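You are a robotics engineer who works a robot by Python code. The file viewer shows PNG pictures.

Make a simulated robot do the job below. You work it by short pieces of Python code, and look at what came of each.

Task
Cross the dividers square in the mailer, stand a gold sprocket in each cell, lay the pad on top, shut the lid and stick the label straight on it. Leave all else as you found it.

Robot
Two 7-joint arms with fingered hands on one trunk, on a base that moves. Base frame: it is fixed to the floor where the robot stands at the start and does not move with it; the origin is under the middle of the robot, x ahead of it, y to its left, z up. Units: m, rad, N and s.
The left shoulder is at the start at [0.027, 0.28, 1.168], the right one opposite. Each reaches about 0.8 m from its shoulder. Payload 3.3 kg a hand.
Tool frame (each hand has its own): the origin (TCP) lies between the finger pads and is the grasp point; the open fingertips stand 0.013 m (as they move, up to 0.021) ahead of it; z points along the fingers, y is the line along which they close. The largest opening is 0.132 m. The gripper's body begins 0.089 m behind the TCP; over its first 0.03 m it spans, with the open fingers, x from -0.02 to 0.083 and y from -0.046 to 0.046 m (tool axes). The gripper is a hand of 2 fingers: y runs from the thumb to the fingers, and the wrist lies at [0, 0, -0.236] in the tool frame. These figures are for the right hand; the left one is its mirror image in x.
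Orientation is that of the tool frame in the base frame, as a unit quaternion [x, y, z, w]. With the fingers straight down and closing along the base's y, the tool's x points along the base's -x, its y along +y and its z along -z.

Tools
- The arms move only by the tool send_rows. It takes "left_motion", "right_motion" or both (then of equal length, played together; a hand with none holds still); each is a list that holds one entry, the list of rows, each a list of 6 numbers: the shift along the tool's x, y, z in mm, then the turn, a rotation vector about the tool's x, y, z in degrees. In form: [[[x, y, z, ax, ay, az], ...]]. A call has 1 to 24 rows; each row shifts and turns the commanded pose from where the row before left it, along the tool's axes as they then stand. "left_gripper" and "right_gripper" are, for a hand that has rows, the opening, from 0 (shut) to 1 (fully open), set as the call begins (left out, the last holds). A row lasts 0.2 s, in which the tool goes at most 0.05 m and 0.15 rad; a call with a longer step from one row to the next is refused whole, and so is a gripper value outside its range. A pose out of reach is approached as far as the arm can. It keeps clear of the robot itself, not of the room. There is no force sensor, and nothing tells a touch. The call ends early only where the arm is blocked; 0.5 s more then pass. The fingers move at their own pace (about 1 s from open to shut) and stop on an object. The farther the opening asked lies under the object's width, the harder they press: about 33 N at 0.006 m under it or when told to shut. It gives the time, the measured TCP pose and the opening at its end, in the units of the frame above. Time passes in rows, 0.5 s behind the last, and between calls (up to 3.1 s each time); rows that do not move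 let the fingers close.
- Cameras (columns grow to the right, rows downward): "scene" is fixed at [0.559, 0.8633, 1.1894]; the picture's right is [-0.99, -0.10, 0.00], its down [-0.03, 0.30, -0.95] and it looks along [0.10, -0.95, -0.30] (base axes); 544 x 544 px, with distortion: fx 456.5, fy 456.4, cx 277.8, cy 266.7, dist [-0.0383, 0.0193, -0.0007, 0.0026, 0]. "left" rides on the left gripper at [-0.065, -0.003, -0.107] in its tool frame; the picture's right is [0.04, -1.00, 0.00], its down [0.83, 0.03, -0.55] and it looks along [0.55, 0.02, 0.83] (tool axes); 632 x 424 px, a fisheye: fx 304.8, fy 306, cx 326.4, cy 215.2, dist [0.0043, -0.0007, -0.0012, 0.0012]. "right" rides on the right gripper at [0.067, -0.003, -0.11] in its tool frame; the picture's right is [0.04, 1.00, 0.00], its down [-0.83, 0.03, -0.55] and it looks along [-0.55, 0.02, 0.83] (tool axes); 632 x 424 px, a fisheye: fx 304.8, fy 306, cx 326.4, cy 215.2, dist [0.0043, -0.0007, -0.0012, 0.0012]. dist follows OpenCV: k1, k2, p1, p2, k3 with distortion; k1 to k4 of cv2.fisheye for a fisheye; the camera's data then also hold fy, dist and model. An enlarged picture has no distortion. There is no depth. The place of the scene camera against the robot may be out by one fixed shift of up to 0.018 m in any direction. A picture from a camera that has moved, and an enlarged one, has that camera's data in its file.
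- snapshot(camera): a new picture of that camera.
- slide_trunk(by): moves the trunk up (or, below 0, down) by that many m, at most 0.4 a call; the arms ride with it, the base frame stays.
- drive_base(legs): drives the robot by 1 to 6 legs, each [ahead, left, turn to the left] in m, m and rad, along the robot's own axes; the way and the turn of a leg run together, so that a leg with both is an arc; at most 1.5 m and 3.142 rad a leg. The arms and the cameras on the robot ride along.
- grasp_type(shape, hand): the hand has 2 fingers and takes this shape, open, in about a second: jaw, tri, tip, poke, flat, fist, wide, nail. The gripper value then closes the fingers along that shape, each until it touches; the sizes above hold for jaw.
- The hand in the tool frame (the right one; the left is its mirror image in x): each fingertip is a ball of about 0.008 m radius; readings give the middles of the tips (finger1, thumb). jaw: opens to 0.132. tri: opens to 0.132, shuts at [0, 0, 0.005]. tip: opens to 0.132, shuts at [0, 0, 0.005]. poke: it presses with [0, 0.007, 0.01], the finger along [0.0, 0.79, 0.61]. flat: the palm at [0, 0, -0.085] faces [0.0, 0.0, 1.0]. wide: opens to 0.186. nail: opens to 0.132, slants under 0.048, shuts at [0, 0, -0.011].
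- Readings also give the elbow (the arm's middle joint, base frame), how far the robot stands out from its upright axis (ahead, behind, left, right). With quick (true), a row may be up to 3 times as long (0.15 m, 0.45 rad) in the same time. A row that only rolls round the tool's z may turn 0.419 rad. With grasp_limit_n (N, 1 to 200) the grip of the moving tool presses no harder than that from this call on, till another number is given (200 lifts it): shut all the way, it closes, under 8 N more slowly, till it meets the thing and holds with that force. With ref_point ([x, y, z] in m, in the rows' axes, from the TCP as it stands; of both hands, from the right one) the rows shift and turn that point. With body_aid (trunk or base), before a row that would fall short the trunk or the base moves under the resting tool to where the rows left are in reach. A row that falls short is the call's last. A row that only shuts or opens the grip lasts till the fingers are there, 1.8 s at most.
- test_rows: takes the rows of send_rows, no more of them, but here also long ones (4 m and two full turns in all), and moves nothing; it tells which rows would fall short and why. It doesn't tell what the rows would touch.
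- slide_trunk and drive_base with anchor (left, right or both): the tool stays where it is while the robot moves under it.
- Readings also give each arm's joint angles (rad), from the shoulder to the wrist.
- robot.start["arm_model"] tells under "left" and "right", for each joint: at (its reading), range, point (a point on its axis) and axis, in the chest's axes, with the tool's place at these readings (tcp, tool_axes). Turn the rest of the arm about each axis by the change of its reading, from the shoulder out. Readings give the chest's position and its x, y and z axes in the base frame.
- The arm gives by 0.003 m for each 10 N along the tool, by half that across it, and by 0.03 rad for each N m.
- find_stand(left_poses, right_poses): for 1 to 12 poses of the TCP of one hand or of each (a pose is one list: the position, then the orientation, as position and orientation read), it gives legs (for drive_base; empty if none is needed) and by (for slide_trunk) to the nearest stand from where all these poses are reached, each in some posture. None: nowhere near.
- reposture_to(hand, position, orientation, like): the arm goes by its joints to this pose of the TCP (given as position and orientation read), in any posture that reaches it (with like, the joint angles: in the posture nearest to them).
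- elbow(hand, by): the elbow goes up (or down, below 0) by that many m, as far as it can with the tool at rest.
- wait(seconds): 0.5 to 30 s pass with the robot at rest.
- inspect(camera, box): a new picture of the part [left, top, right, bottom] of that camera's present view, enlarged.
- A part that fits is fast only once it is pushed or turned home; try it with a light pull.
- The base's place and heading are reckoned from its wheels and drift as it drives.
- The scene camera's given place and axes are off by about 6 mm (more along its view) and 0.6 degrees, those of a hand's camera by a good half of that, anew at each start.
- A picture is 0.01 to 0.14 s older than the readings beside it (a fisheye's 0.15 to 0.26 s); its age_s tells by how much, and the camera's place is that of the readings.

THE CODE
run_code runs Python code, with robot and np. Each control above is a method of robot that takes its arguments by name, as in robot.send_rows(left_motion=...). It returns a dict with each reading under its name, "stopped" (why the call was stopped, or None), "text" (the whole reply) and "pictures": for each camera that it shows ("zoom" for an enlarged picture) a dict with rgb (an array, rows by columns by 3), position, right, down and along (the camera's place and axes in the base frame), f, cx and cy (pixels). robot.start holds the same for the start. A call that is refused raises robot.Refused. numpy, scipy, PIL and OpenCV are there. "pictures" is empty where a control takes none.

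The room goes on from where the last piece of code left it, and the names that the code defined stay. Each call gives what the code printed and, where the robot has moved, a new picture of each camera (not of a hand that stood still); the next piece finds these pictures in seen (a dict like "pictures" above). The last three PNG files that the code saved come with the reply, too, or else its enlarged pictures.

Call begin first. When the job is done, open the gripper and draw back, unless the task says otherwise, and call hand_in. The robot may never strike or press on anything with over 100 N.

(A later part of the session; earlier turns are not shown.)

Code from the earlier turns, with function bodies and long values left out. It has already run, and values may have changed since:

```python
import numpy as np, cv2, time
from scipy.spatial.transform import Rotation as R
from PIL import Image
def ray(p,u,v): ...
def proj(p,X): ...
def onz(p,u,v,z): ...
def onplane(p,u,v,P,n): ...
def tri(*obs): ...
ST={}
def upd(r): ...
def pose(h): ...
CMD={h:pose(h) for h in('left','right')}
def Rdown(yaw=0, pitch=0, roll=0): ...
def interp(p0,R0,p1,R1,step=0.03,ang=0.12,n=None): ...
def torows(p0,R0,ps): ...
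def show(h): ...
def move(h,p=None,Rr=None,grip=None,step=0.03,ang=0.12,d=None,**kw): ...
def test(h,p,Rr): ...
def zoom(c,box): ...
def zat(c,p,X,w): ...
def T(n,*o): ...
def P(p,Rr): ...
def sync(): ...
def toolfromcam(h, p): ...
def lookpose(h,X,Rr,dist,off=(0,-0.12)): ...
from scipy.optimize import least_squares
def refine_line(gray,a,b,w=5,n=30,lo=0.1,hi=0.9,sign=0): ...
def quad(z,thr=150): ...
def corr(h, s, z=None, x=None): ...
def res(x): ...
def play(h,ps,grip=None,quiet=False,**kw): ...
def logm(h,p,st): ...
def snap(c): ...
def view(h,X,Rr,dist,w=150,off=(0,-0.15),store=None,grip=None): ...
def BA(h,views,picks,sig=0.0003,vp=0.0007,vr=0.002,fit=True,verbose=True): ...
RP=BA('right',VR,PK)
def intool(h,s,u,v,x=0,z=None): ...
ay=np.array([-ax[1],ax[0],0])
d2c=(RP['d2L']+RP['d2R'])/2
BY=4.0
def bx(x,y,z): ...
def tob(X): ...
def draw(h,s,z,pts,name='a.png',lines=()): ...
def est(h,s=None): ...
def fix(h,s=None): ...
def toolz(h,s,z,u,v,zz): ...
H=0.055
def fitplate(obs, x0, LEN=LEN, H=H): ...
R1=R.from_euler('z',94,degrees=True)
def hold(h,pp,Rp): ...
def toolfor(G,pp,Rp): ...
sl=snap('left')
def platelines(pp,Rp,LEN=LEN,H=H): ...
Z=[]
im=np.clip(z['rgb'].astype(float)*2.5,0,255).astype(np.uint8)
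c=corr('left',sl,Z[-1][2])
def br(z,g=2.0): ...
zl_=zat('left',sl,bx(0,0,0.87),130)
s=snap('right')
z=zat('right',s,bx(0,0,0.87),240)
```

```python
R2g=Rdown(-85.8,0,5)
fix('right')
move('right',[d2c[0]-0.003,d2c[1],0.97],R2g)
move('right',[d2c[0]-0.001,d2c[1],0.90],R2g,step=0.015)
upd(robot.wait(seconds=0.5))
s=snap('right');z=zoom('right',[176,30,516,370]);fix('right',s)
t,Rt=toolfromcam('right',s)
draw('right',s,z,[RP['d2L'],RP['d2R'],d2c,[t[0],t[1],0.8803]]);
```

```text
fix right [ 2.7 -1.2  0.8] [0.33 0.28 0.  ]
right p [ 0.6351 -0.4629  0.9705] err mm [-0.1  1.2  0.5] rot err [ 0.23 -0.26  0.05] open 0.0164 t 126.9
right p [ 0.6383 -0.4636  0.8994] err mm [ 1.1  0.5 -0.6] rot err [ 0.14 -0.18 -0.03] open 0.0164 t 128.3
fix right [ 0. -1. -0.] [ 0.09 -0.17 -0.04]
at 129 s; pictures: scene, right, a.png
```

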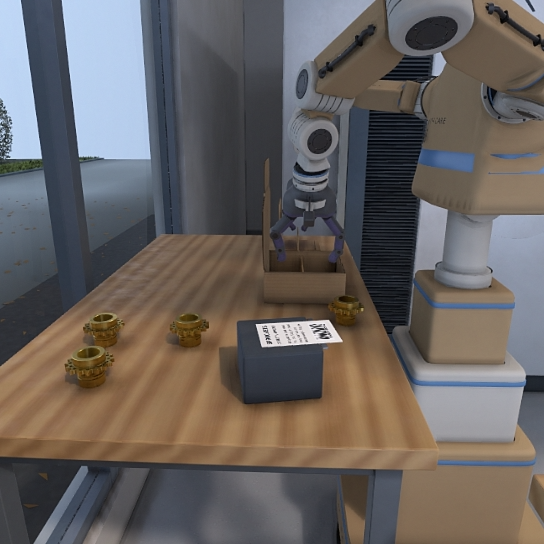

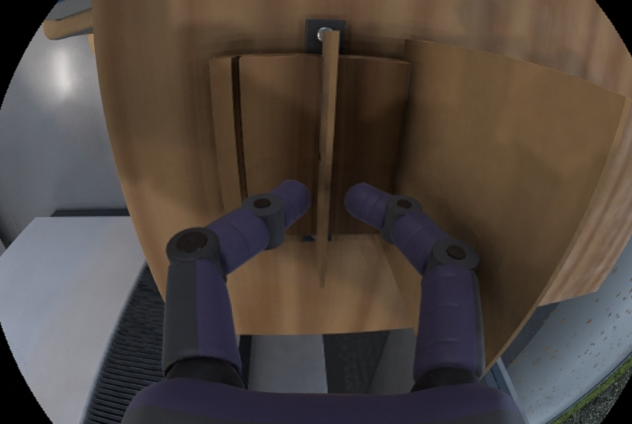

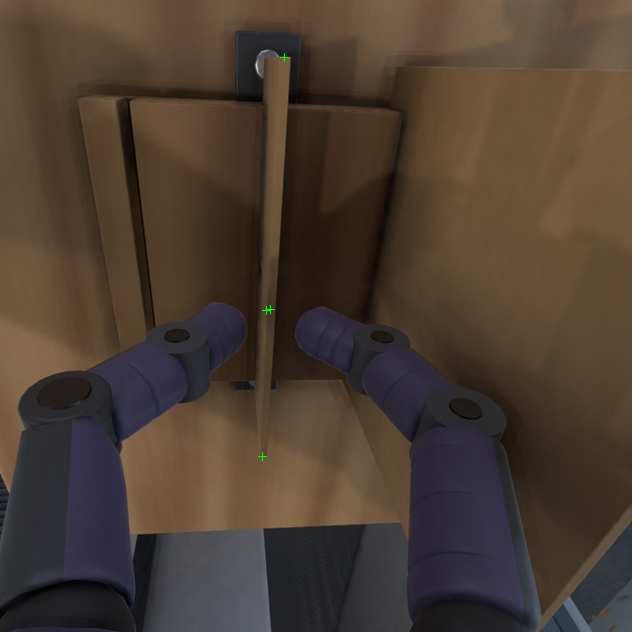

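```python
move('right',[d2c[0]-0.0005,d2c[1],0.8738],R2g,step=0.009)
play('right',[CMD['right']]*4,grip=0.0)
print(ST['right_fingertips'])
s=snap('right');za=zoom('right',[176,30,516,370])
gr2=est('right',s);print(gr2[0])
move('right',d=[0,0,0.025],step=0.006)
move('right',d=[-0.01,0,0.075],step=0.012)
upd(robot.wait(seconds=0.5))
s=snap('right');z=zoom('right',[176,30,516,370])
Image.fromarray(np.hstack([br(za,1.3),br(z,1.3)])).save('a.png')
```

```text
right p [ 0.6384 -0.4622  0.8738] err mm [0.7 1.9 0. ] rot err [ 0.14 -0.18 -0.03] open 0.0164 t 129.7
right p [ 0.6384 -0.4622  0.8741] err mm [0.7 1.9 0.3] rot err [ 0.14 -0.18 -0.03] open 0.0005 t 131.5
[[-0.0002, 0.0058, 0.0044], [-0.0008, -0.0063, 0.0033]]
[ 0.6383 -0.4624  0.8748]
right p [ 0.6377 -0.4616  0.8982] err mm [-0.   2.5 -0.6] rot err [ 0.06 -0.1  -0.02] open 0.0005 t 132.8
right p [ 0.6269 -0.4637  0.9741] err mm [-0.8  0.4  0.3] rot err [-0.11  0.06 -0.18] open 0.0005 t 134.6
at 135 s; pictures: scene, right, a.png
```

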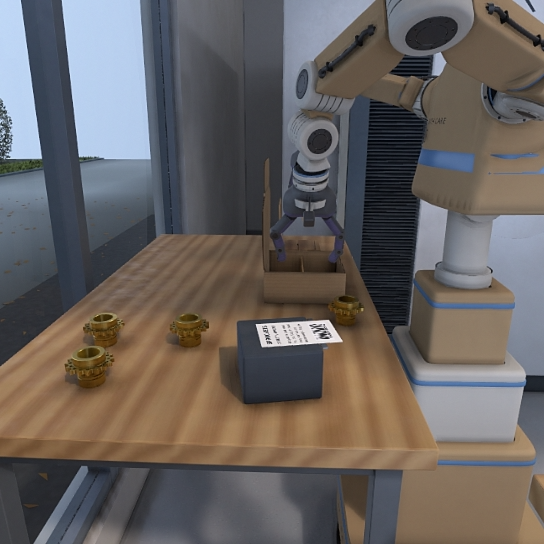

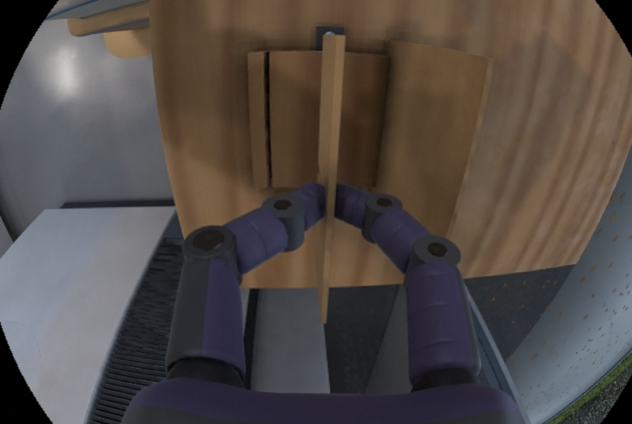

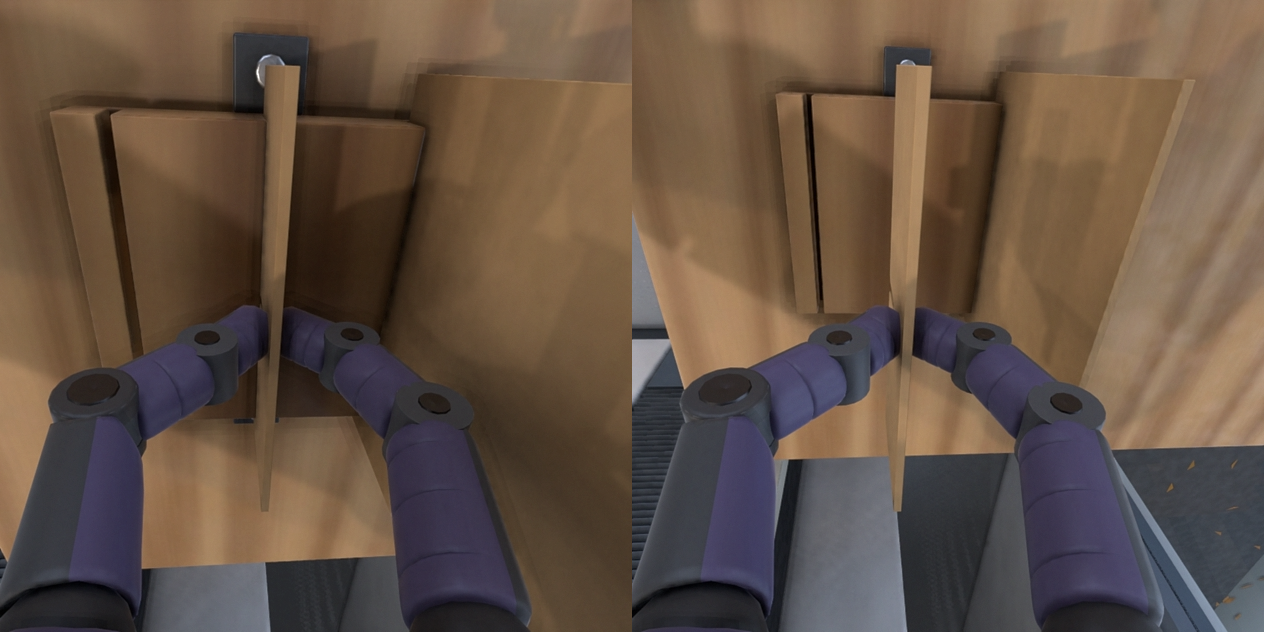

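```python
move('right',[0.585,-0.45,1.04],step=0.015)
R2h=Rdown(4,0,5)
move('right',[0.585,-0.40,1.04],R2h,step=0.015,ang=0.08)
move('right',bx(-0.015,-0.10,0.97),R2h,step=0.015)
move('right',bx(-0.005,0,0.96),R2h,step=0.015)
move('right',bx(0.002,0,0.945),R2h,step=0.008)
upd(robot.wait(seconds=0.5))
s=snap('right');z=zoom('right',[176,10,496,330]);fix('right',s)
sl=snap('left');zl_=zat('left',sl,bx(0,0,0.905),170)
Image.fromarray(np.hstack([br(z,1.6),br(zl_,1.6)])).save('a.png')
```

```text
right p [ 0.5839 -0.4504  1.0421] err mm [-1.1 -0.4  2.1] rot err [-0.28  0.05 -0.1 ] open 0.0005 t 136.8
right p [ 0.5846 -0.3976  1.0391] err mm [-0.4  2.4 -0.9] rot err [ 0.07 -0.04 -0.36] open 0.0005 t 141.2
right p [ 0.5986 -0.2342  0.9697] err mm [ 1.4  1.8 -0.3] rot err [-0.26 -0.4  -0.26] open 0.0005 t 144.6
right p [ 0.5998 -0.1341  0.9602] err mm [-0.4  1.4  0.2] rot err [ 0.19 -0.16 -0.14] open 0.0005 t 146.4
right p [ 0.6081 -0.1326  0.9439] err mm [ 0.9  2.5 -1.1] rot err [-0.16 -0.17 -0.25] open 0.0005 t 147.4
fix right [ 0.2  2.3 -0.9] [-0.2  -0.27 -0.23]
at 148 s; pictures: scene, right, a.png
```

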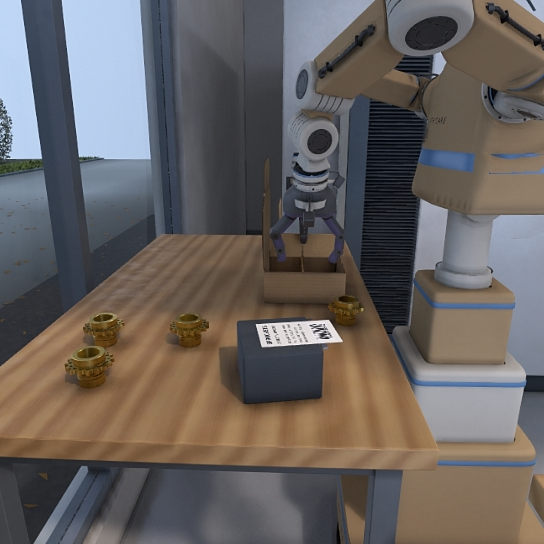

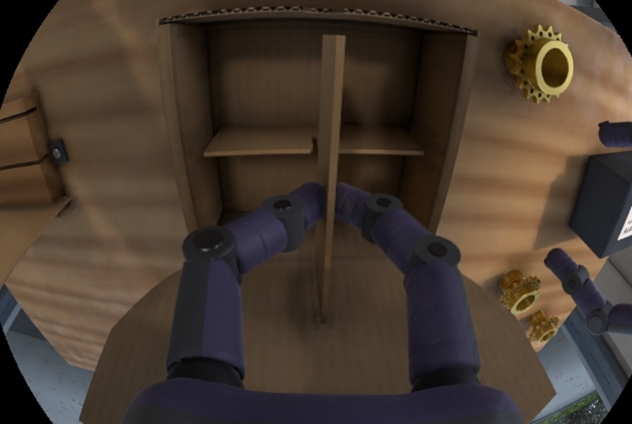

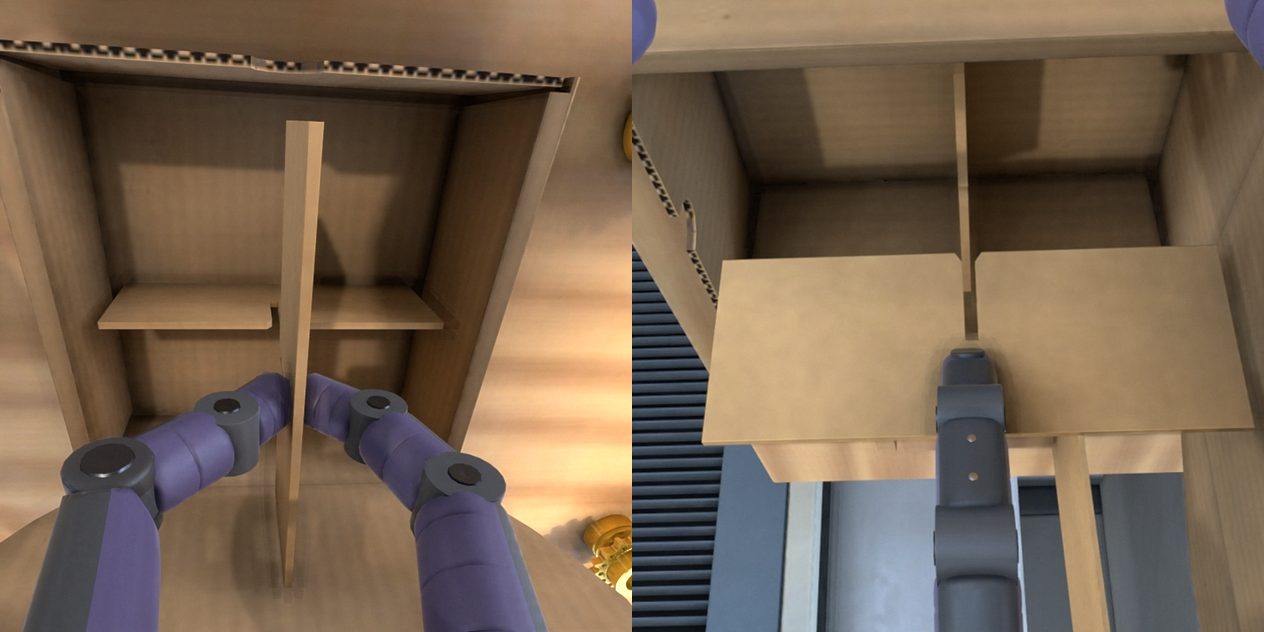

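```python
cr=corr('right',s,z);cl=corr('left',sl,zl_)
def fitplate(obs,x0,LEN=LEN,H=H):
    def res(x):
        Rr=R.from_rotvec(x[3:])*x0[1];r=[]
        for c,ab,uv in obs:
            a,b=ab[:2];w=ab[2] if len(ab)>2 else 0
            r+=list((proj(c,x[:3]+Rr.apply([a*LEN/2,w*0.0015,-b*H]))-uv)/c['f']*200)
        return np.r_[r,x[3:]*0.5]
    o=least_squares(res,np.r_[x0[0],0,0,0],x_scale=0.01)
    Rr=R.from_rotvec(o.x[3:])*x0[1];print('fit res mm',np.round(o.fun[:-3],1))
    return o.x[:3],Rr
R0b=R.from_euler('z',4,degrees=True)
o2r=[(cr,(-1,0),(317,122)),(cr,(-1,1),(291,121)),(cr,(1,0),(289,586))]
o2l=[(cl,(-1,1,1),(90,260)),(cl,(1,1,1),(585,245)),(cl,(-1,0,-1),(70,444)),(cl,(1,0,-1),(622,429))]
p2,Rp2=fitplate(o2r+o2l,(bx(0,0,0.95),R0b));print('d2',tob(p2),(R0b.inv()*Rp2).as_rotvec(degrees=True),'slot mouth',tob(p2+Rp2.apply([0,0,-H])))
o1r=[(cr,(-1,0),(98,326)),(cr,(1,0),(443,327)),(cr,(-1,1,1),(124,286)),(cr,(1,1,1),(407,286))]
o1l=[(cl,(-1,0),(335,291)),(cl,(0,0),(331.5,187))]
p1,Rp1=fitplate(o1r+o1l,(bx(0,0,0.876),R1));print('d1',tob(p1),(R1.inv()*Rp1).as_rotvec(degrees=True))
print('d1 by right cam',[tob(onz(cr,*q,0.8755)) for q in[(98,326),(443,327),(269,325)]])
print('d1 by left cam',[tob(onz(cl,*q,0.8755)) for q in[(335,291),(331.5,187),(327,70)]])
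print(tob(CMD['right'][0]))
```

```text
fit res mm [ 0.   0.5 -0.3  0.3  0.2  0.6 -0.5 -0.7 -1.  -0.8 -0.5  0.3 -1.2  0.5]
d2 [0.0031 0.0031 0.9535] [-0.8205 -0.313   0.3618] slot mouth [0.0034 0.0023 0.8985]
fit res mm [ 0.4  0.6 -0.5 -0.3  1.2 -0.6 -0.8  0.2 -0.3  0.3 -0.5  1. ]
d1 [0.0033 0.001  0.8775] [-1.0124  0.42    0.7116]
d1 by right cam [array([ 0.0047, -0.0736,  0.8755]), array([0.0033, 0.0757, 0.8755]), array([ 0.0033, -0.0022,  0.8755])]
d1 by left cam [array([ 0.005 , -0.077 ,  0.8755]), array([0.0042, 0.0007, 0.8755]), array([0.0034, 0.0624, 0.8755])]
[0.0024 0.0023 0.9441]
at 148 s; pictures: none, as the robot has not moved
```

```python
G2=hold('right',p2,Rp2)
R2t=R.from_euler('z',4.5,degrees=True)
move('right',*toolfor(G2,bx(0.0035,0.001,0.9365),R2t),step=0.005)
upd(robot.wait(seconds=0.5))
def look2():
    global s,z,zl_
    s=snap('right');z=zat('right',s,bx(0.004,0.001,0.8755),105);zl_=zat('left',sl,bx(0.004,0.001,0.8755),105)
    Image.fromarray(np.hstack([br(z,1.8),br(zl_,1.8)])).save('a.png')
look2()
```

```text
right p [ 0.6092 -0.1358  0.9275] err mm [ 1.3 -1.1  0.5] rot err [ 0.05 -0.15  0.2 ] open 0.0005 t 149.0
at 150 s; pictures: scene, right, a.png
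```

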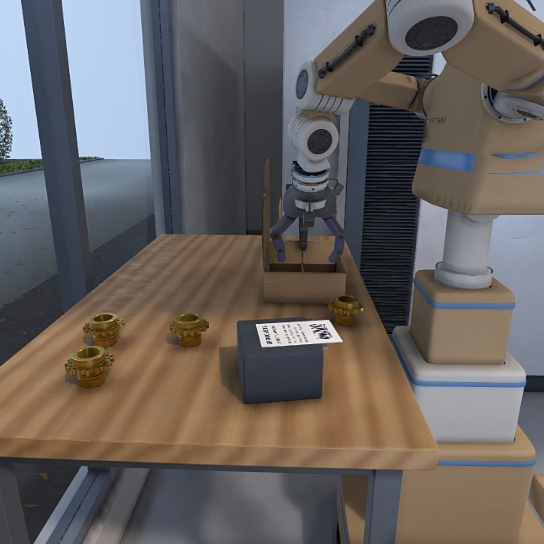

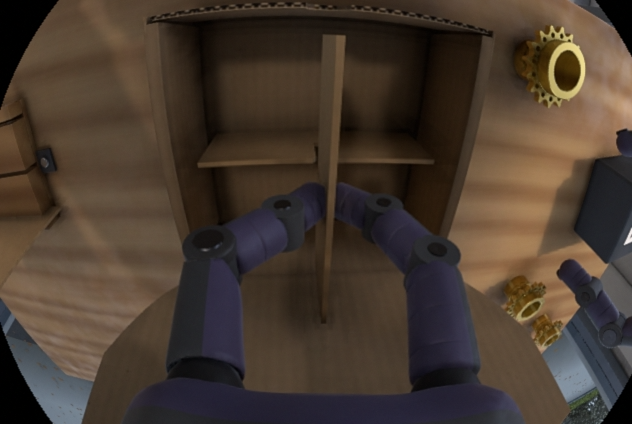

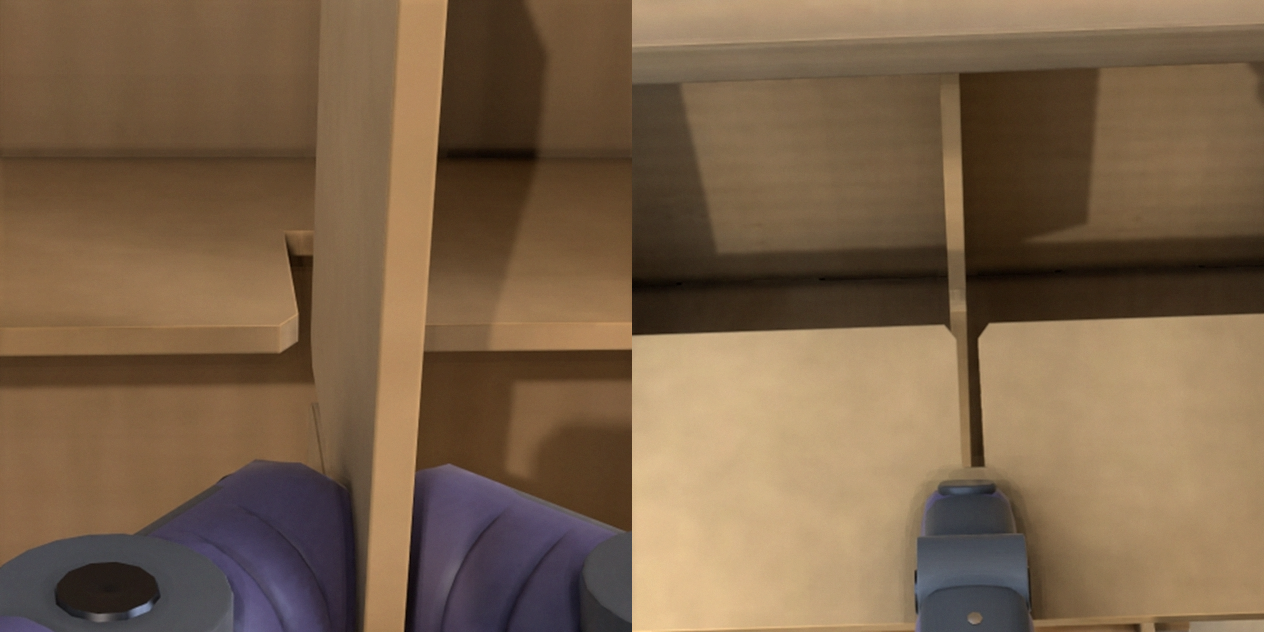

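```python
def db(x,y,z): return R.from_euler('z',BY,degrees=True).apply([x,y,z])
move('right',d=db(-0.0012,-0.0007,-0.003));upd(robot.wait(seconds=0.5));look2()
```

```text
right p [ 0.6073 -0.137   0.9255] err mm [ 0.5 -1.5  1.5] rot err [ 0.05 -0.15  0.2 ] open 0.0005 t 150.1
at 151 s; pictures: scene, a.png
```

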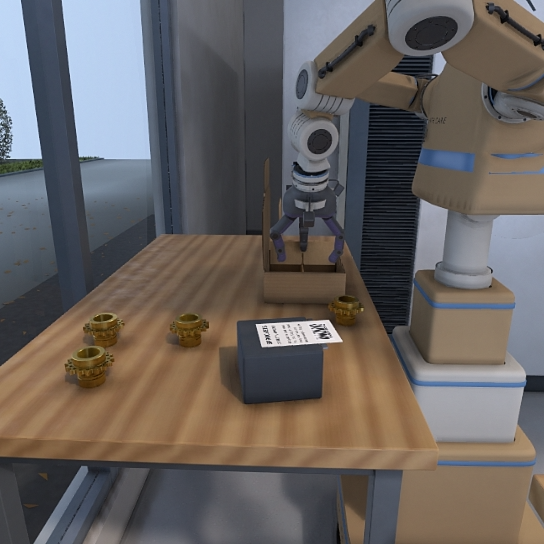

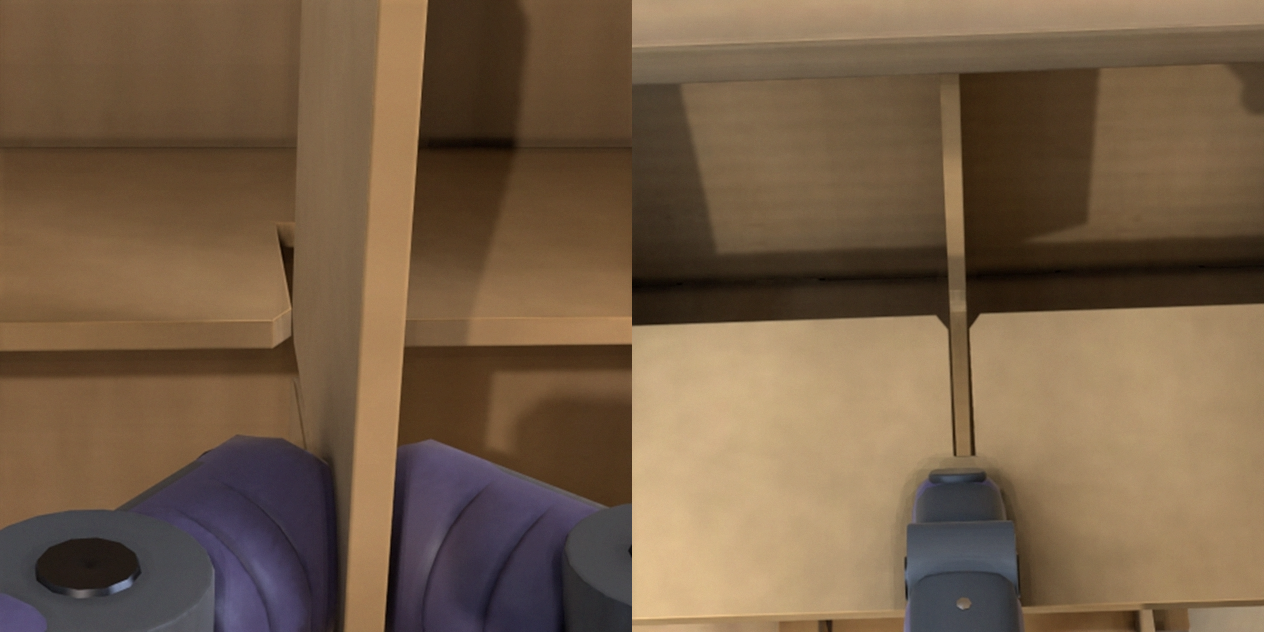

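```python
move('right',d=db(0,0.0003,-0.012),step=0.003);upd(robot.wait(seconds=0.5));look2()
```

```text
right p [ 0.6074 -0.1353  0.9132] err mm [ 0.7 -0.1  1.2] rot err [ 0.17 -0.02  0.09] open 0.0005 t 151.9
at 152 s; pictures: scene, right, a.png
```

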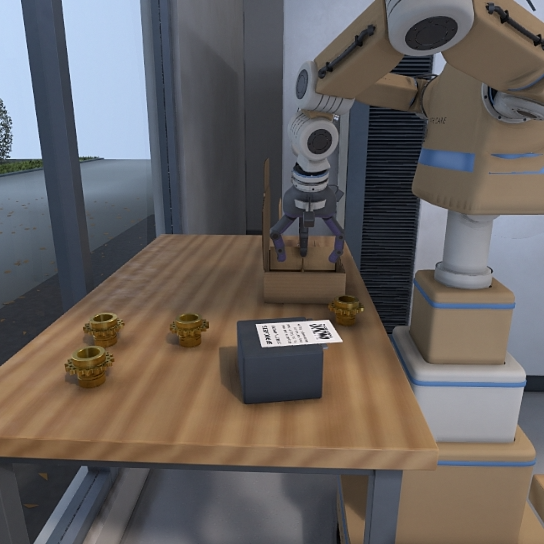

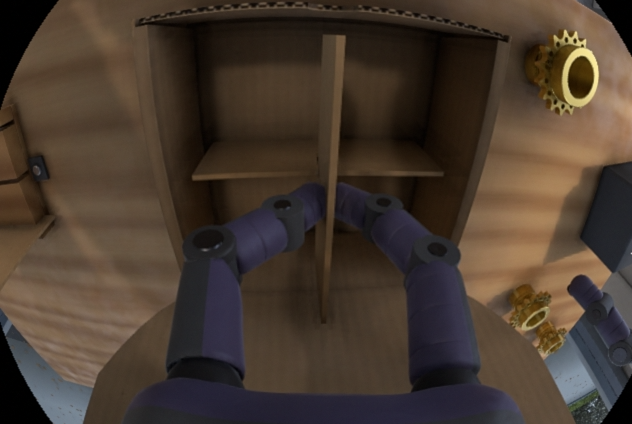

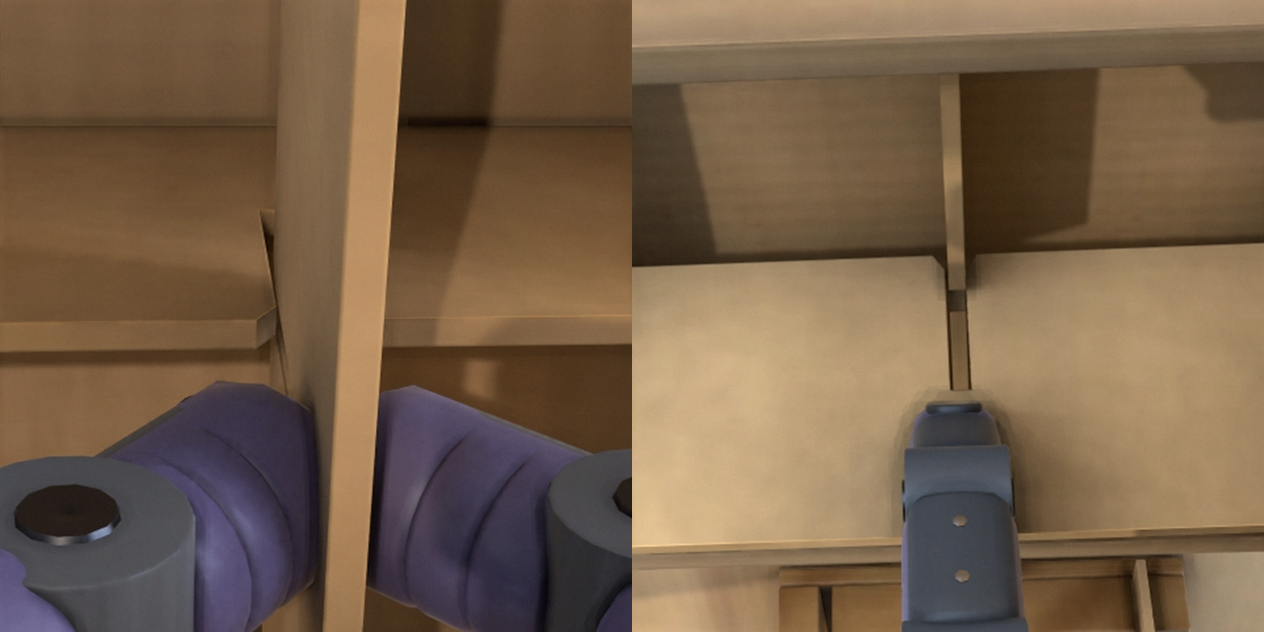

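```python
move('right',d=db(0,0.0002,-0.021),step=0.003);upd(robot.wait(seconds=0.5));look2()
Image.fromarray(np.hstack([br(z,1.8),br(zl_,1.8)])).save('b.png')
play('right',[CMD['right']]*4,grip=0.06);upd(robot.wait(seconds=0.5));look2()
```

```text
right p [ 0.6076 -0.1364  0.8916] err mm [ 0.9 -1.4  0.6] rot err [ 0.16 -0.03  0.21] open 0.0001 t 154.4
right p [ 0.6075 -0.1364  0.8918] err mm [ 0.8 -1.4  0.8] rot err [ 0.17 -0.14  0.2 ] open 0.0089 t 156.4
at 157 s; pictures: scene, right, b.png, a.png
```

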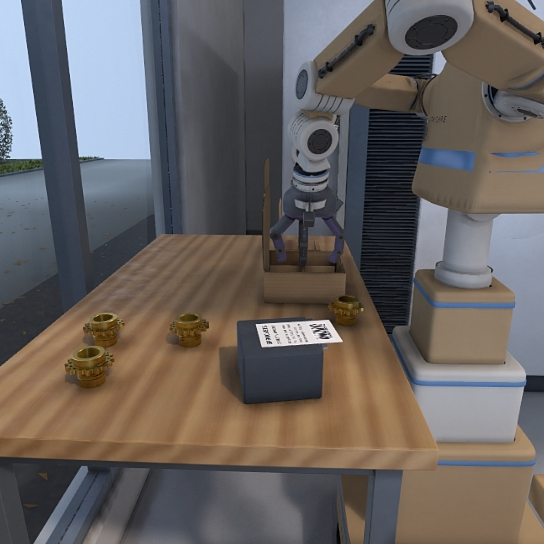

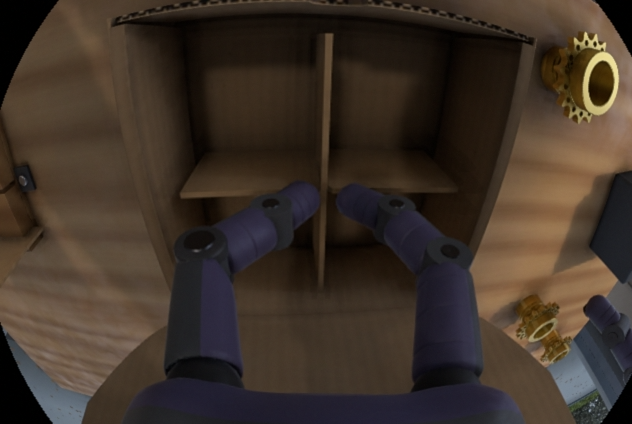

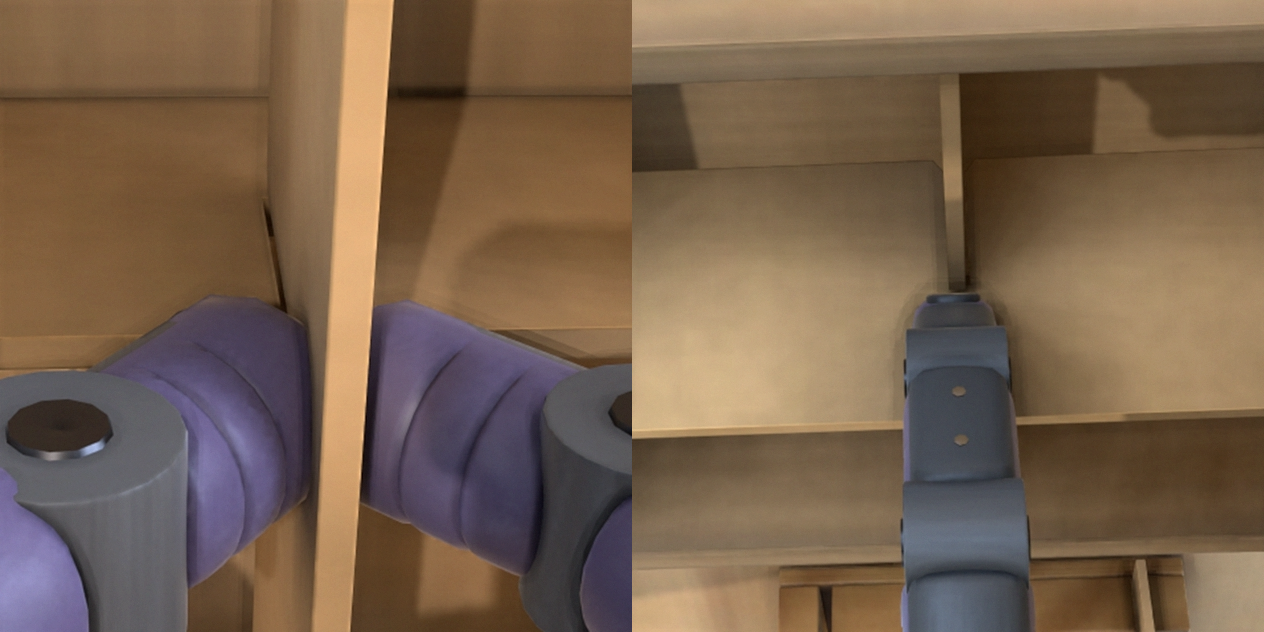

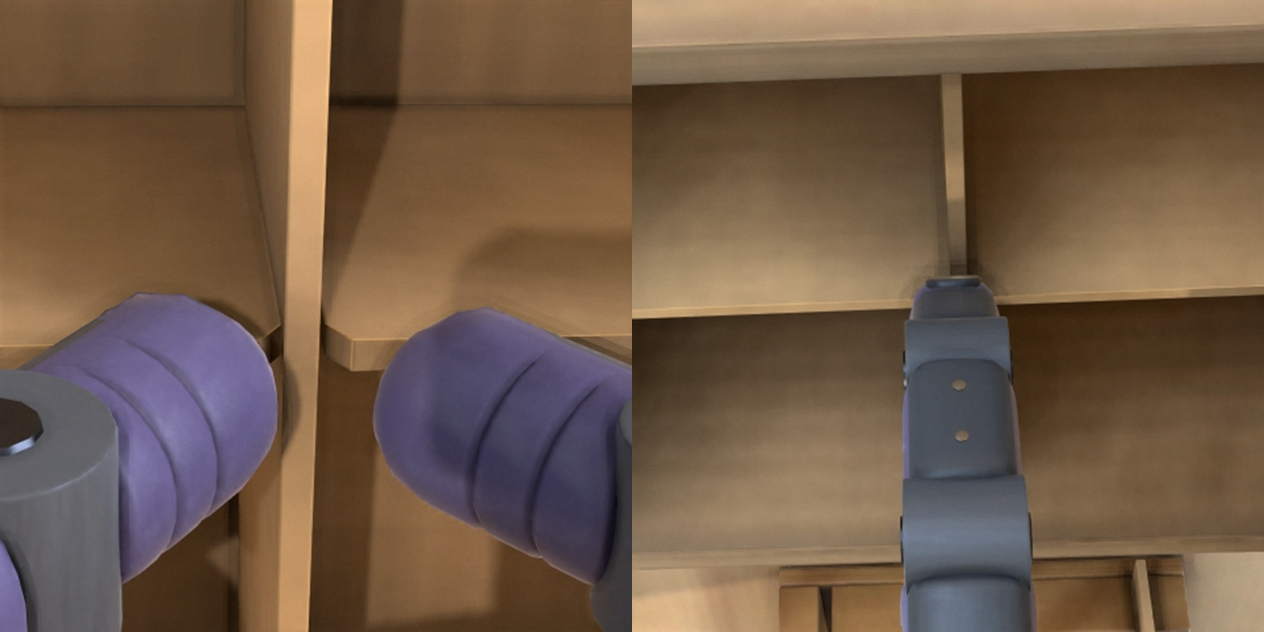

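```python
move('right',d=[0,0,0.04],step=0.015)
move('right',bx(-0.02,-0.03,1.0),Rdown(4),grip=1.0)
upd(robot.wait(seconds=0.5))
s=snap('right');z=zat('right',s,bx(0,0,0.87),270);zl_=zat('left',sl,bx(0.004,0.001,0.8755),150)
Image.fromarray(np.hstack([br(z,1.6),br(zl_,1.6)])).save('a.png')
SA=np.array([0.51,0.042,0.86])
sa1=zat('left',sl,SA,130);sa2=zat('right',s,SA,90)
Image.fromarray(np.hstack([br(sa1,1.3),br(sa2,1.3)])).save('b.png')
move('right',[0.52,-0.42,1.06],Rdown(4))
```

```text
right p [ 0.608  -0.1345  0.9322] err mm [1.3 0.5 1.2] rot err [ 0.17 -0.14  0.2 ] open 0.0099 t 157.9
right p [ 0.5895 -0.1669  1.0023] err mm [ 2.2 -0.4  2.3] rot err [ 0.23 -0.11  0.56] open 0.1285 t 159.0
right p [ 0.5227 -0.4191  1.0609] err mm [2.7 0.9 0.9] rot err [-0.    0.11  0.22] open 0.1307 t 161.8
at 162 s; pictures: scene, right, a.png, b.png
```

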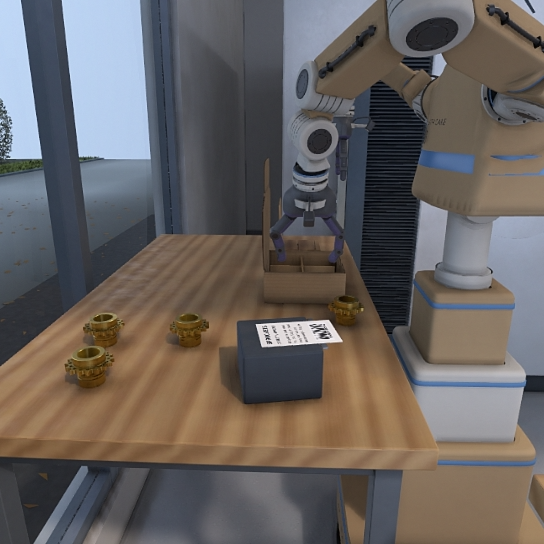

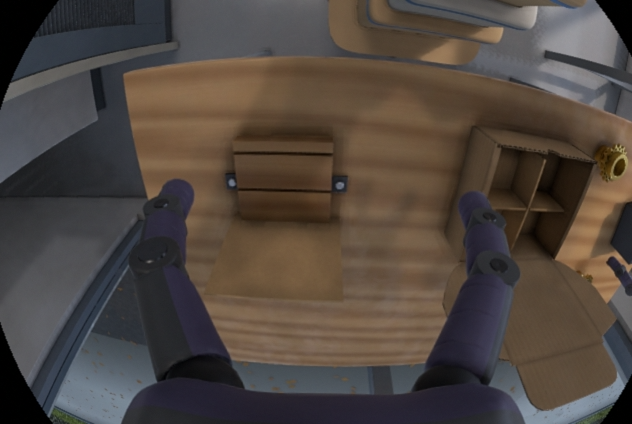

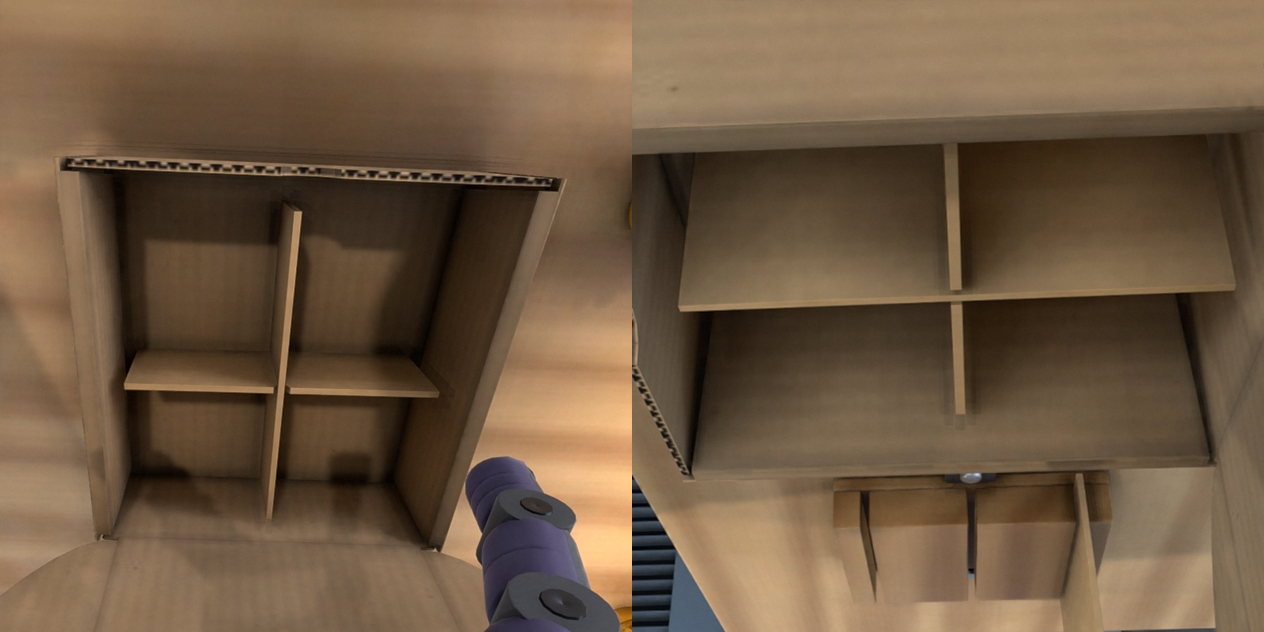

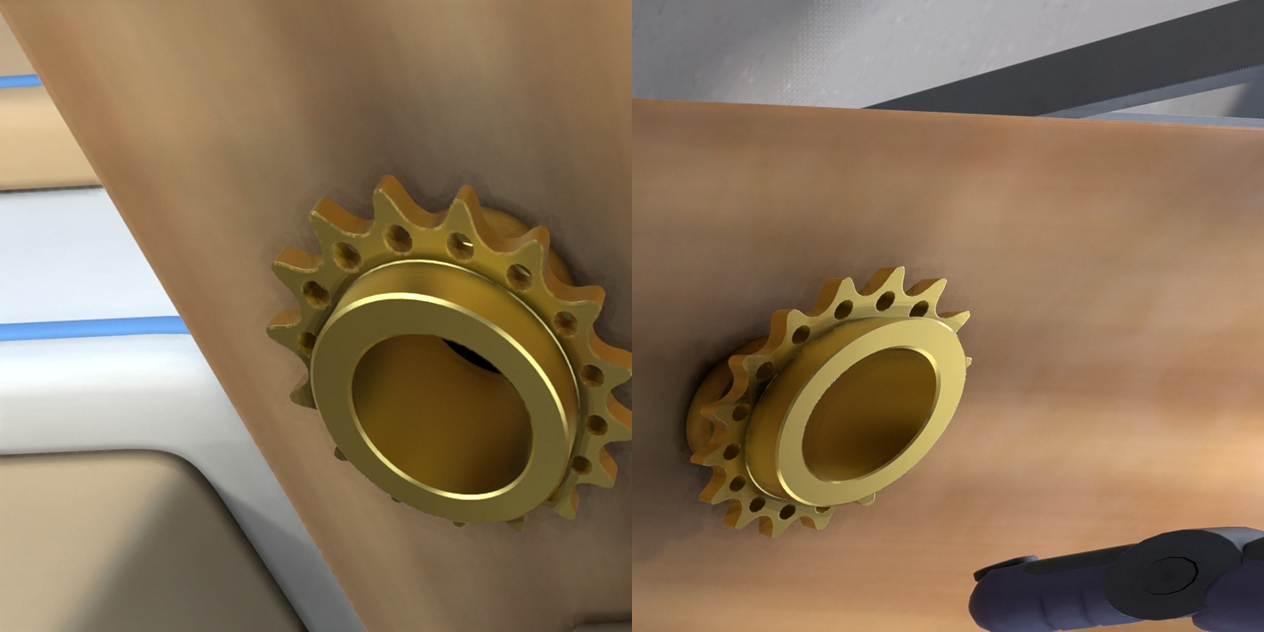

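```python
c1=corr('left',sl,sa1);c2=corr('right',s,sa2)
X,e=tri((c1,443,414),(c2,240,412));print(X,e)
def circ(c,pts,z):
    W=np.array([onz(c,u,v,z)[:2] for u,v in pts]);A=np.c_[2*W,np.ones(len(W))];x=np.linalg.lstsq(A,(W**2).sum(1),rcond=None)[0]
    r=np.sqrt(x[2]+x[0]**2+x[1]**2);return x[:2],r,np.abs(np.linalg.norm(W-x[:2],axis=1)-r).max()
for z_ in(X[2]-.002,X[2],X[2]+.002):
    print(z_,circ(c1,[(311,385),(400,296),(568,430),(480,523),(500,325),(360,475)],z_),circ(c2,[(146,462),(205,360),(290,318),(333,370),(280,460),(185,505)],z_))
print('bore',circ(c1,[(351,390),(420,334),(532,435),(470,495)],X[2]))
for z_ in X[2]-np.array([0.009,0.012,0.015]):
    print('teeth',z_,circ(c1,[(266,330),(272,265),(311,212),(378,190),(459,198),(532,239),(594,302),(604,487),(565,520)],z_),'hub foot',circ(c1,[(340,295),(420,261),(510,290),(578,400)],z_))
cr=corr('right',s,z);print([tob(onz(cr,*q,0.8755)) for q in[(125,387),(438,394),(298,210),(269,518)]])
print([tob(onz(cr,*q,0.8886)) for q in[(56,157),(567,179),(95,540),(441,551)]])
```

```text
[0.5142 0.0435 0.8668] [0.001 0.001]
0.8648454553685881 (array([0.5142, 0.0408]), np.float64(0.023433420209909073), np.float64(0.0005229916754483435)) (array([0.5145, 0.0456]), np.float64(0.022411795362666267), np.float64(0.0013094118810755562))
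0.8668454553685881 (array([0.515, 0.042]), np.float64(0.023159980671112742), np.float64(0.000516888998110001)) (array([0.5146, 0.0439]), np.float64(0.02223514591313203), np.float64(0.0012990911154158943))
0.8688454553685881 (array([0.5158, 0.0432]), np.float64(0.022886541132321307), np.float64(0.0005107863207671551)) (array([0.5146, 0.0422]), np.float64(0.02205849646359639), np.float64(0.0012887703497553617))
bore (array([0.515 , 0.0421]), np.float64(0.016215845081276194), np.float64(1.2369507561924703e-05))
teeth 0.8578454553685881 (array([0.5161, 0.0442]), np.float64(0.03339359097004388), np.float64(0.00042114715004172576)) hub foot (array([0.5162, 0.044 ]), np.float64(0.022869393430874036), np.float64(0.0003422985489315439))
teeth 0.8548454553685881 (array([0.5149, 0.0426]), np.float64(0.03395515040594247), np.float64(0.0004282293220752714)) hub foot (array([0.515 , 0.0423]), np.float64(0.023253973923746833), np.float64(0.00034805477263054677))
teeth 0.8518454553685881 (array([0.5138, 0.041 ]), np.float64(0.034516709841845926), np.float64(0.0004353114941106073)) hub foot (array([0.5139, 0.0407]), np.float64(0.023638554416636155), np.float64(0.0003538109963466818))
[array([ 0.0055, -0.0746,  0.8755]), array([0.0031, 0.0738, 0.8755]), array([-0.0711, -0.0018,  0.8755]), array([0.0781, 0.0003, 0.8755])]
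[array([-0.0857, -0.0923,  0.8886]), array([-0.0858,  0.0931,  0.8886]), array([ 0.0872, -0.0932,  0.8886]), array([0.0868, 0.0933, 0.8886])]
at 162 s; pictures: none, as the robot has not moved
```

```python
move('left',bx(-0.02,0.2,1.02),Rdown(94,0),grip=0.33)
move('left',[0.56,0.2,1.05],Rdown(95.8,0))
PROF={}
ims=[]
for shape in('jaw','tip'):
    upd(robot.grasp_type(shape=shape,hand='left'))
    play('left',[CMD['left']]*5,grip=0.33);upd(robot.wait(seconds=0.5))
    ss=snap('scene');z=zat('scene',ss,pose('left')[0]+[0,0,0.05],110);PROF[shape]=(z,dict(ST));ims.append(br(z,1.4));print(ST['left_fingertips'])
Image.fromarray(np.hstack(ims)).save('a.png')
upd(robot.grasp_type(shape='jaw',hand='left'));
```

```text
left p [0.5718 0.0621 1.0195] err mm [ 0.5 -0.8 -0.5] rot err [ 0.23  0.41 -0.21] open 0.0385 t 162.9
left p [0.5629 0.2037 1.0481] err mm [ 2.9  3.7 -1.9] rot err [ 0.09 -0.24  0.37] open 0.0425 t 165.0
left p [0.5629 0.2037 1.0481] err mm [ 2.9  3.7 -1.9] rot err [ 0.09 -0.24  0.37] open 0.0433 t 168.6
[[-0.0005, 0.0293, 0.0053], [0.0008, -0.0302, 0.0038]]
left p [0.5629 0.2037 1.0481] err mm [ 2.9  3.7 -1.9] rot err [ 0.09 -0.24  0.37] open 0.042 t 172.8
[[-0.0003, 0.0282, 0.0052], [0.0001, -0.0304, 0.0053]]
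at 174 s; pictures: scene, left, a.png
```

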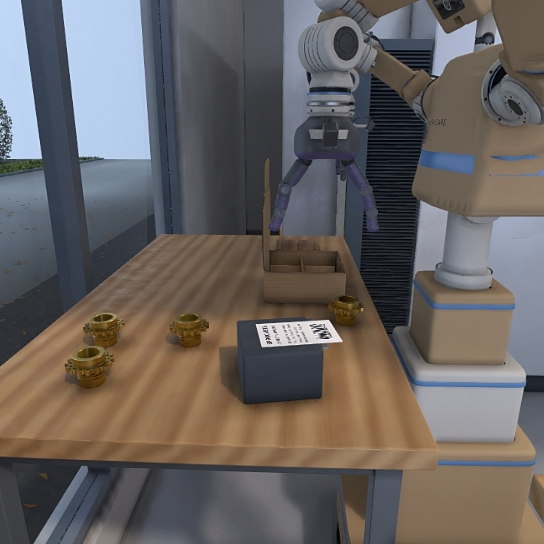

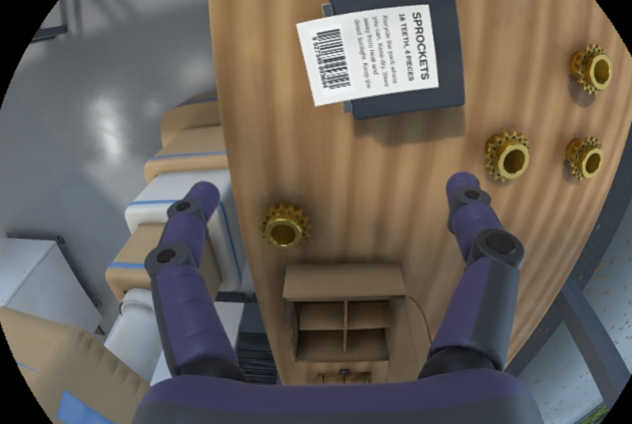

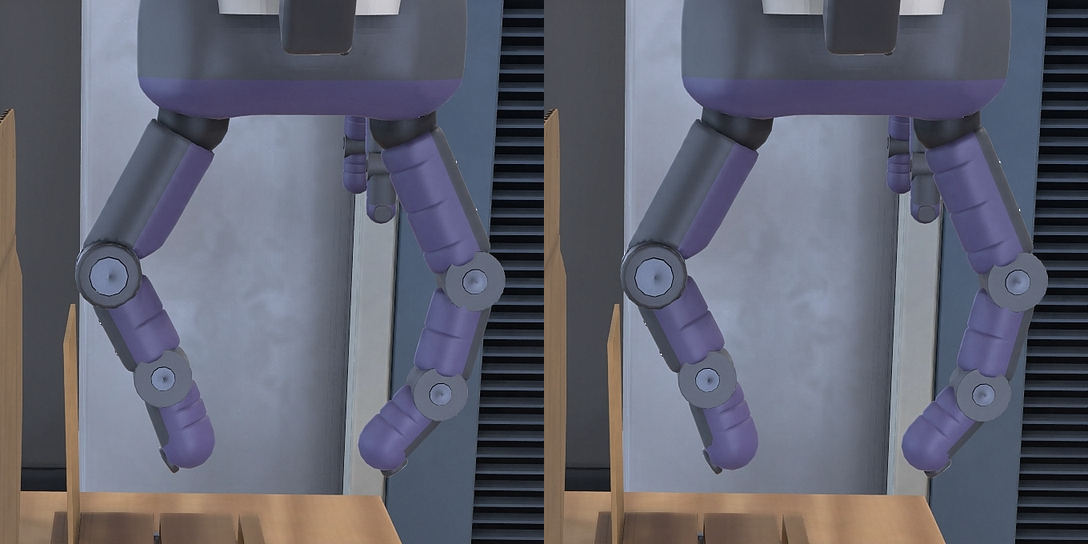

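```python
def handpts(a):
    # spheres (centre, radius) in tool frame; a: half distance of tip centres
    da=a-0.0298;S=[]
    for sg,dip,pip,rd,rp in[(-1,(0.038,-0.015),(0.0544,-0.046),0.0085,0.010),(1,(0.0468,-0.010),(0.0578,-0.0445),0.008,0.009)]:
        tip=np.array([0,sg*a,0.0047]);D=np.array([0,sg*(dip[0]+da*0.95),dip[1]]);Pp=np.array([0,sg*(pip[0]+da*0.8),pip[1]]);Bs=np.array([0,sg*0.033,-0.093])
        for A,B_,r in[(tip,D,0.008),(D,Pp,0.0085),(Pp,Bs,0.0095)]:
            for t in np.linspace(0,1,6):S.append([*(A+(B_-A)*t),r])
        for C,r,w in[(D,rd,0.009),(Pp,rp,0.011)]:
            for th in np.linspace(0,6.283,12,endpoint=False):
                for x in(-w,w):S.append([C[0]+x,C[1]+r*np.cos(th),C[2]+r*np.sin(th),0])
    for y in(-0.028,0,0.028):
        for zz in(-0.11,-0.135):S.append([0,y,zz,0.023])
    for zz in(-0.16,-0.19):S.append([0,0,zz,0.04])
    S.append([0,0,-0.236,0.058])
    return np.array(S)
CX=0.004
OB=dict(front=([-0.085,-0.092,0.8],[-0.082,0.092,0.889]),back=([0.082,-0.092,0.8],[0.085,0.092,0.889]),lid=([0.082,-0.14,0.889],[0.085,0.14,1.115]),
 L=([-0.085,0.0835,0.8],[0.085,0.092,0.889]),R=([-0.085,-0.092,0.8],[0.085,-0.0835,0.889]),d1=([CX-0.0015,-0.0735,0.8],[CX+0.0015,0.0735,0.8758]),d2=([CX-0.0735,-0.0015,0.8],[CX+0.0735,0.0015,0.8758]))
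def clear(S,p,Rr,OB=OB):
    W=p+Rr.apply(S[:,:3]);o={}
    for k,(lo,hi) in OB.items():
        lo=np.array(lo);hi=np.array(hi);q=np.abs(W-(lo+hi)/2)-(hi-lo)/2
        o[k]=(np.linalg.norm(np.maximum(q,0),axis=1)+np.minimum(q.max(1),0)-S[:,3]).min()
    return o
S_=handpts(0.033)
for cell,(sx,sy) in dict(BL=(1,1),FL=(-1,1)).items():
  for drop in(0,0.003):
    out=[]
    for yaw in range(0,360,5):
        for pit in range(-40,41,10):
            Rr=Rdown(yaw,pit)
            for ox in(0.0375,0.04):
              for oy in(0.0375,0.04,0.042):
                c=np.array([CX+sx*ox,sy*oy,0.866+drop]);o=clear(S_,c-Rr.apply([0,0,0.0047]),Rr);k=min(o,key=o.get)
                out.append((round(o[k]*1000,1),yaw,pit,ox,oy,k))
    out.sort(reverse=True);print(cell,drop);seen_=set()
    for o in out:
        key=(o[1]//45,o[2])
        if key not in seen_ and len(seen_)<7: seen_.add(key);print('  ',o)
```

```text
BL 0
   (np.float64(-2.4), 40, 10, 0.04, 0.0375, 'L')
   (np.float64(-3.4), 140, -10, 0.04, 0.04, 'd2')
   (np.float64(-3.5), 40, 20, 0.04, 0.042, 'L')
   (np.float64(-3.7), 35, 30, 0.04, 0.042, 'L')
   (np.float64(-4.0), 220, -10, 0.04, 0.042, 'd2')
   (np.float64(-4.1), 225, -20, 0.04, 0.042, 'd2')
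   (np.float64(-4.3), 140, -20, 0.04, 0.04, 'L')
BL 0.003
   (np.float64(-1.6), 225, -20, 0.0375, 0.042, 'd2')
   (np.float64(-1.8), 40, 20, 0.04, 0.0375, 'd2')
   (np.float64(-2.0), 220, -10, 0.0375, 0.042, 'd2')
   (np.float64(-2.2), 140, -10, 0.04, 0.04, 'L')
   (np.float64(-2.4), 40, 10, 0.04, 0.0375, 'L')
   (np.float64(-2.7), 40, 30, 0.04, 0.04, 'd1')
   (np.float64(-2.9), 140, -20, 0.04, 0.0375, 'd2')
FL 0
   (np.float64(-0.5), 45, 10, 0.0375, 0.0375, 'front')
   (np.float64(-1.1), 130, 10, 0.04, 0.042, 'front')
   (np.float64(-1.1), 50, -10, 0.04, 0.0375, 'front')
   (np.float64(-1.3), 135, 0, 0.04, 0.042, 'front')
   (np.float64(-1.3), 45, 0, 0.04, 0.0375, 'front')
   (np.float64(-1.4), 130, 0, 0.0375, 0.042, 'front')
   (np.float64(-1.5), 135, -10, 0.0375, 0.04, 'd2')
FL 0.003
   (np.float64(-0.1), 135, 0, 0.0375, 0.042, 'd2')
   (np.float64(-0.5), 225, 0, 0.04, 0.042, 'd1')
   (np.float64(-0.5), 135, -10, 0.0375, 0.04, 'front')
   (np.float64(-0.5), 45, 10, 0.0375, 0.0375, 'front')
   (np.float64(-0.6), 130, 20, 0.04, 0.042, 'front')
   (np.float64(-0.6), 50, -10, 0.0375, 0.0375, 'd1')
   (np.float64(-0.7), 130, 10, 0.0375, 0.042, 'd2')
at 174 s; pictures: none, as the robot has not moved
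```

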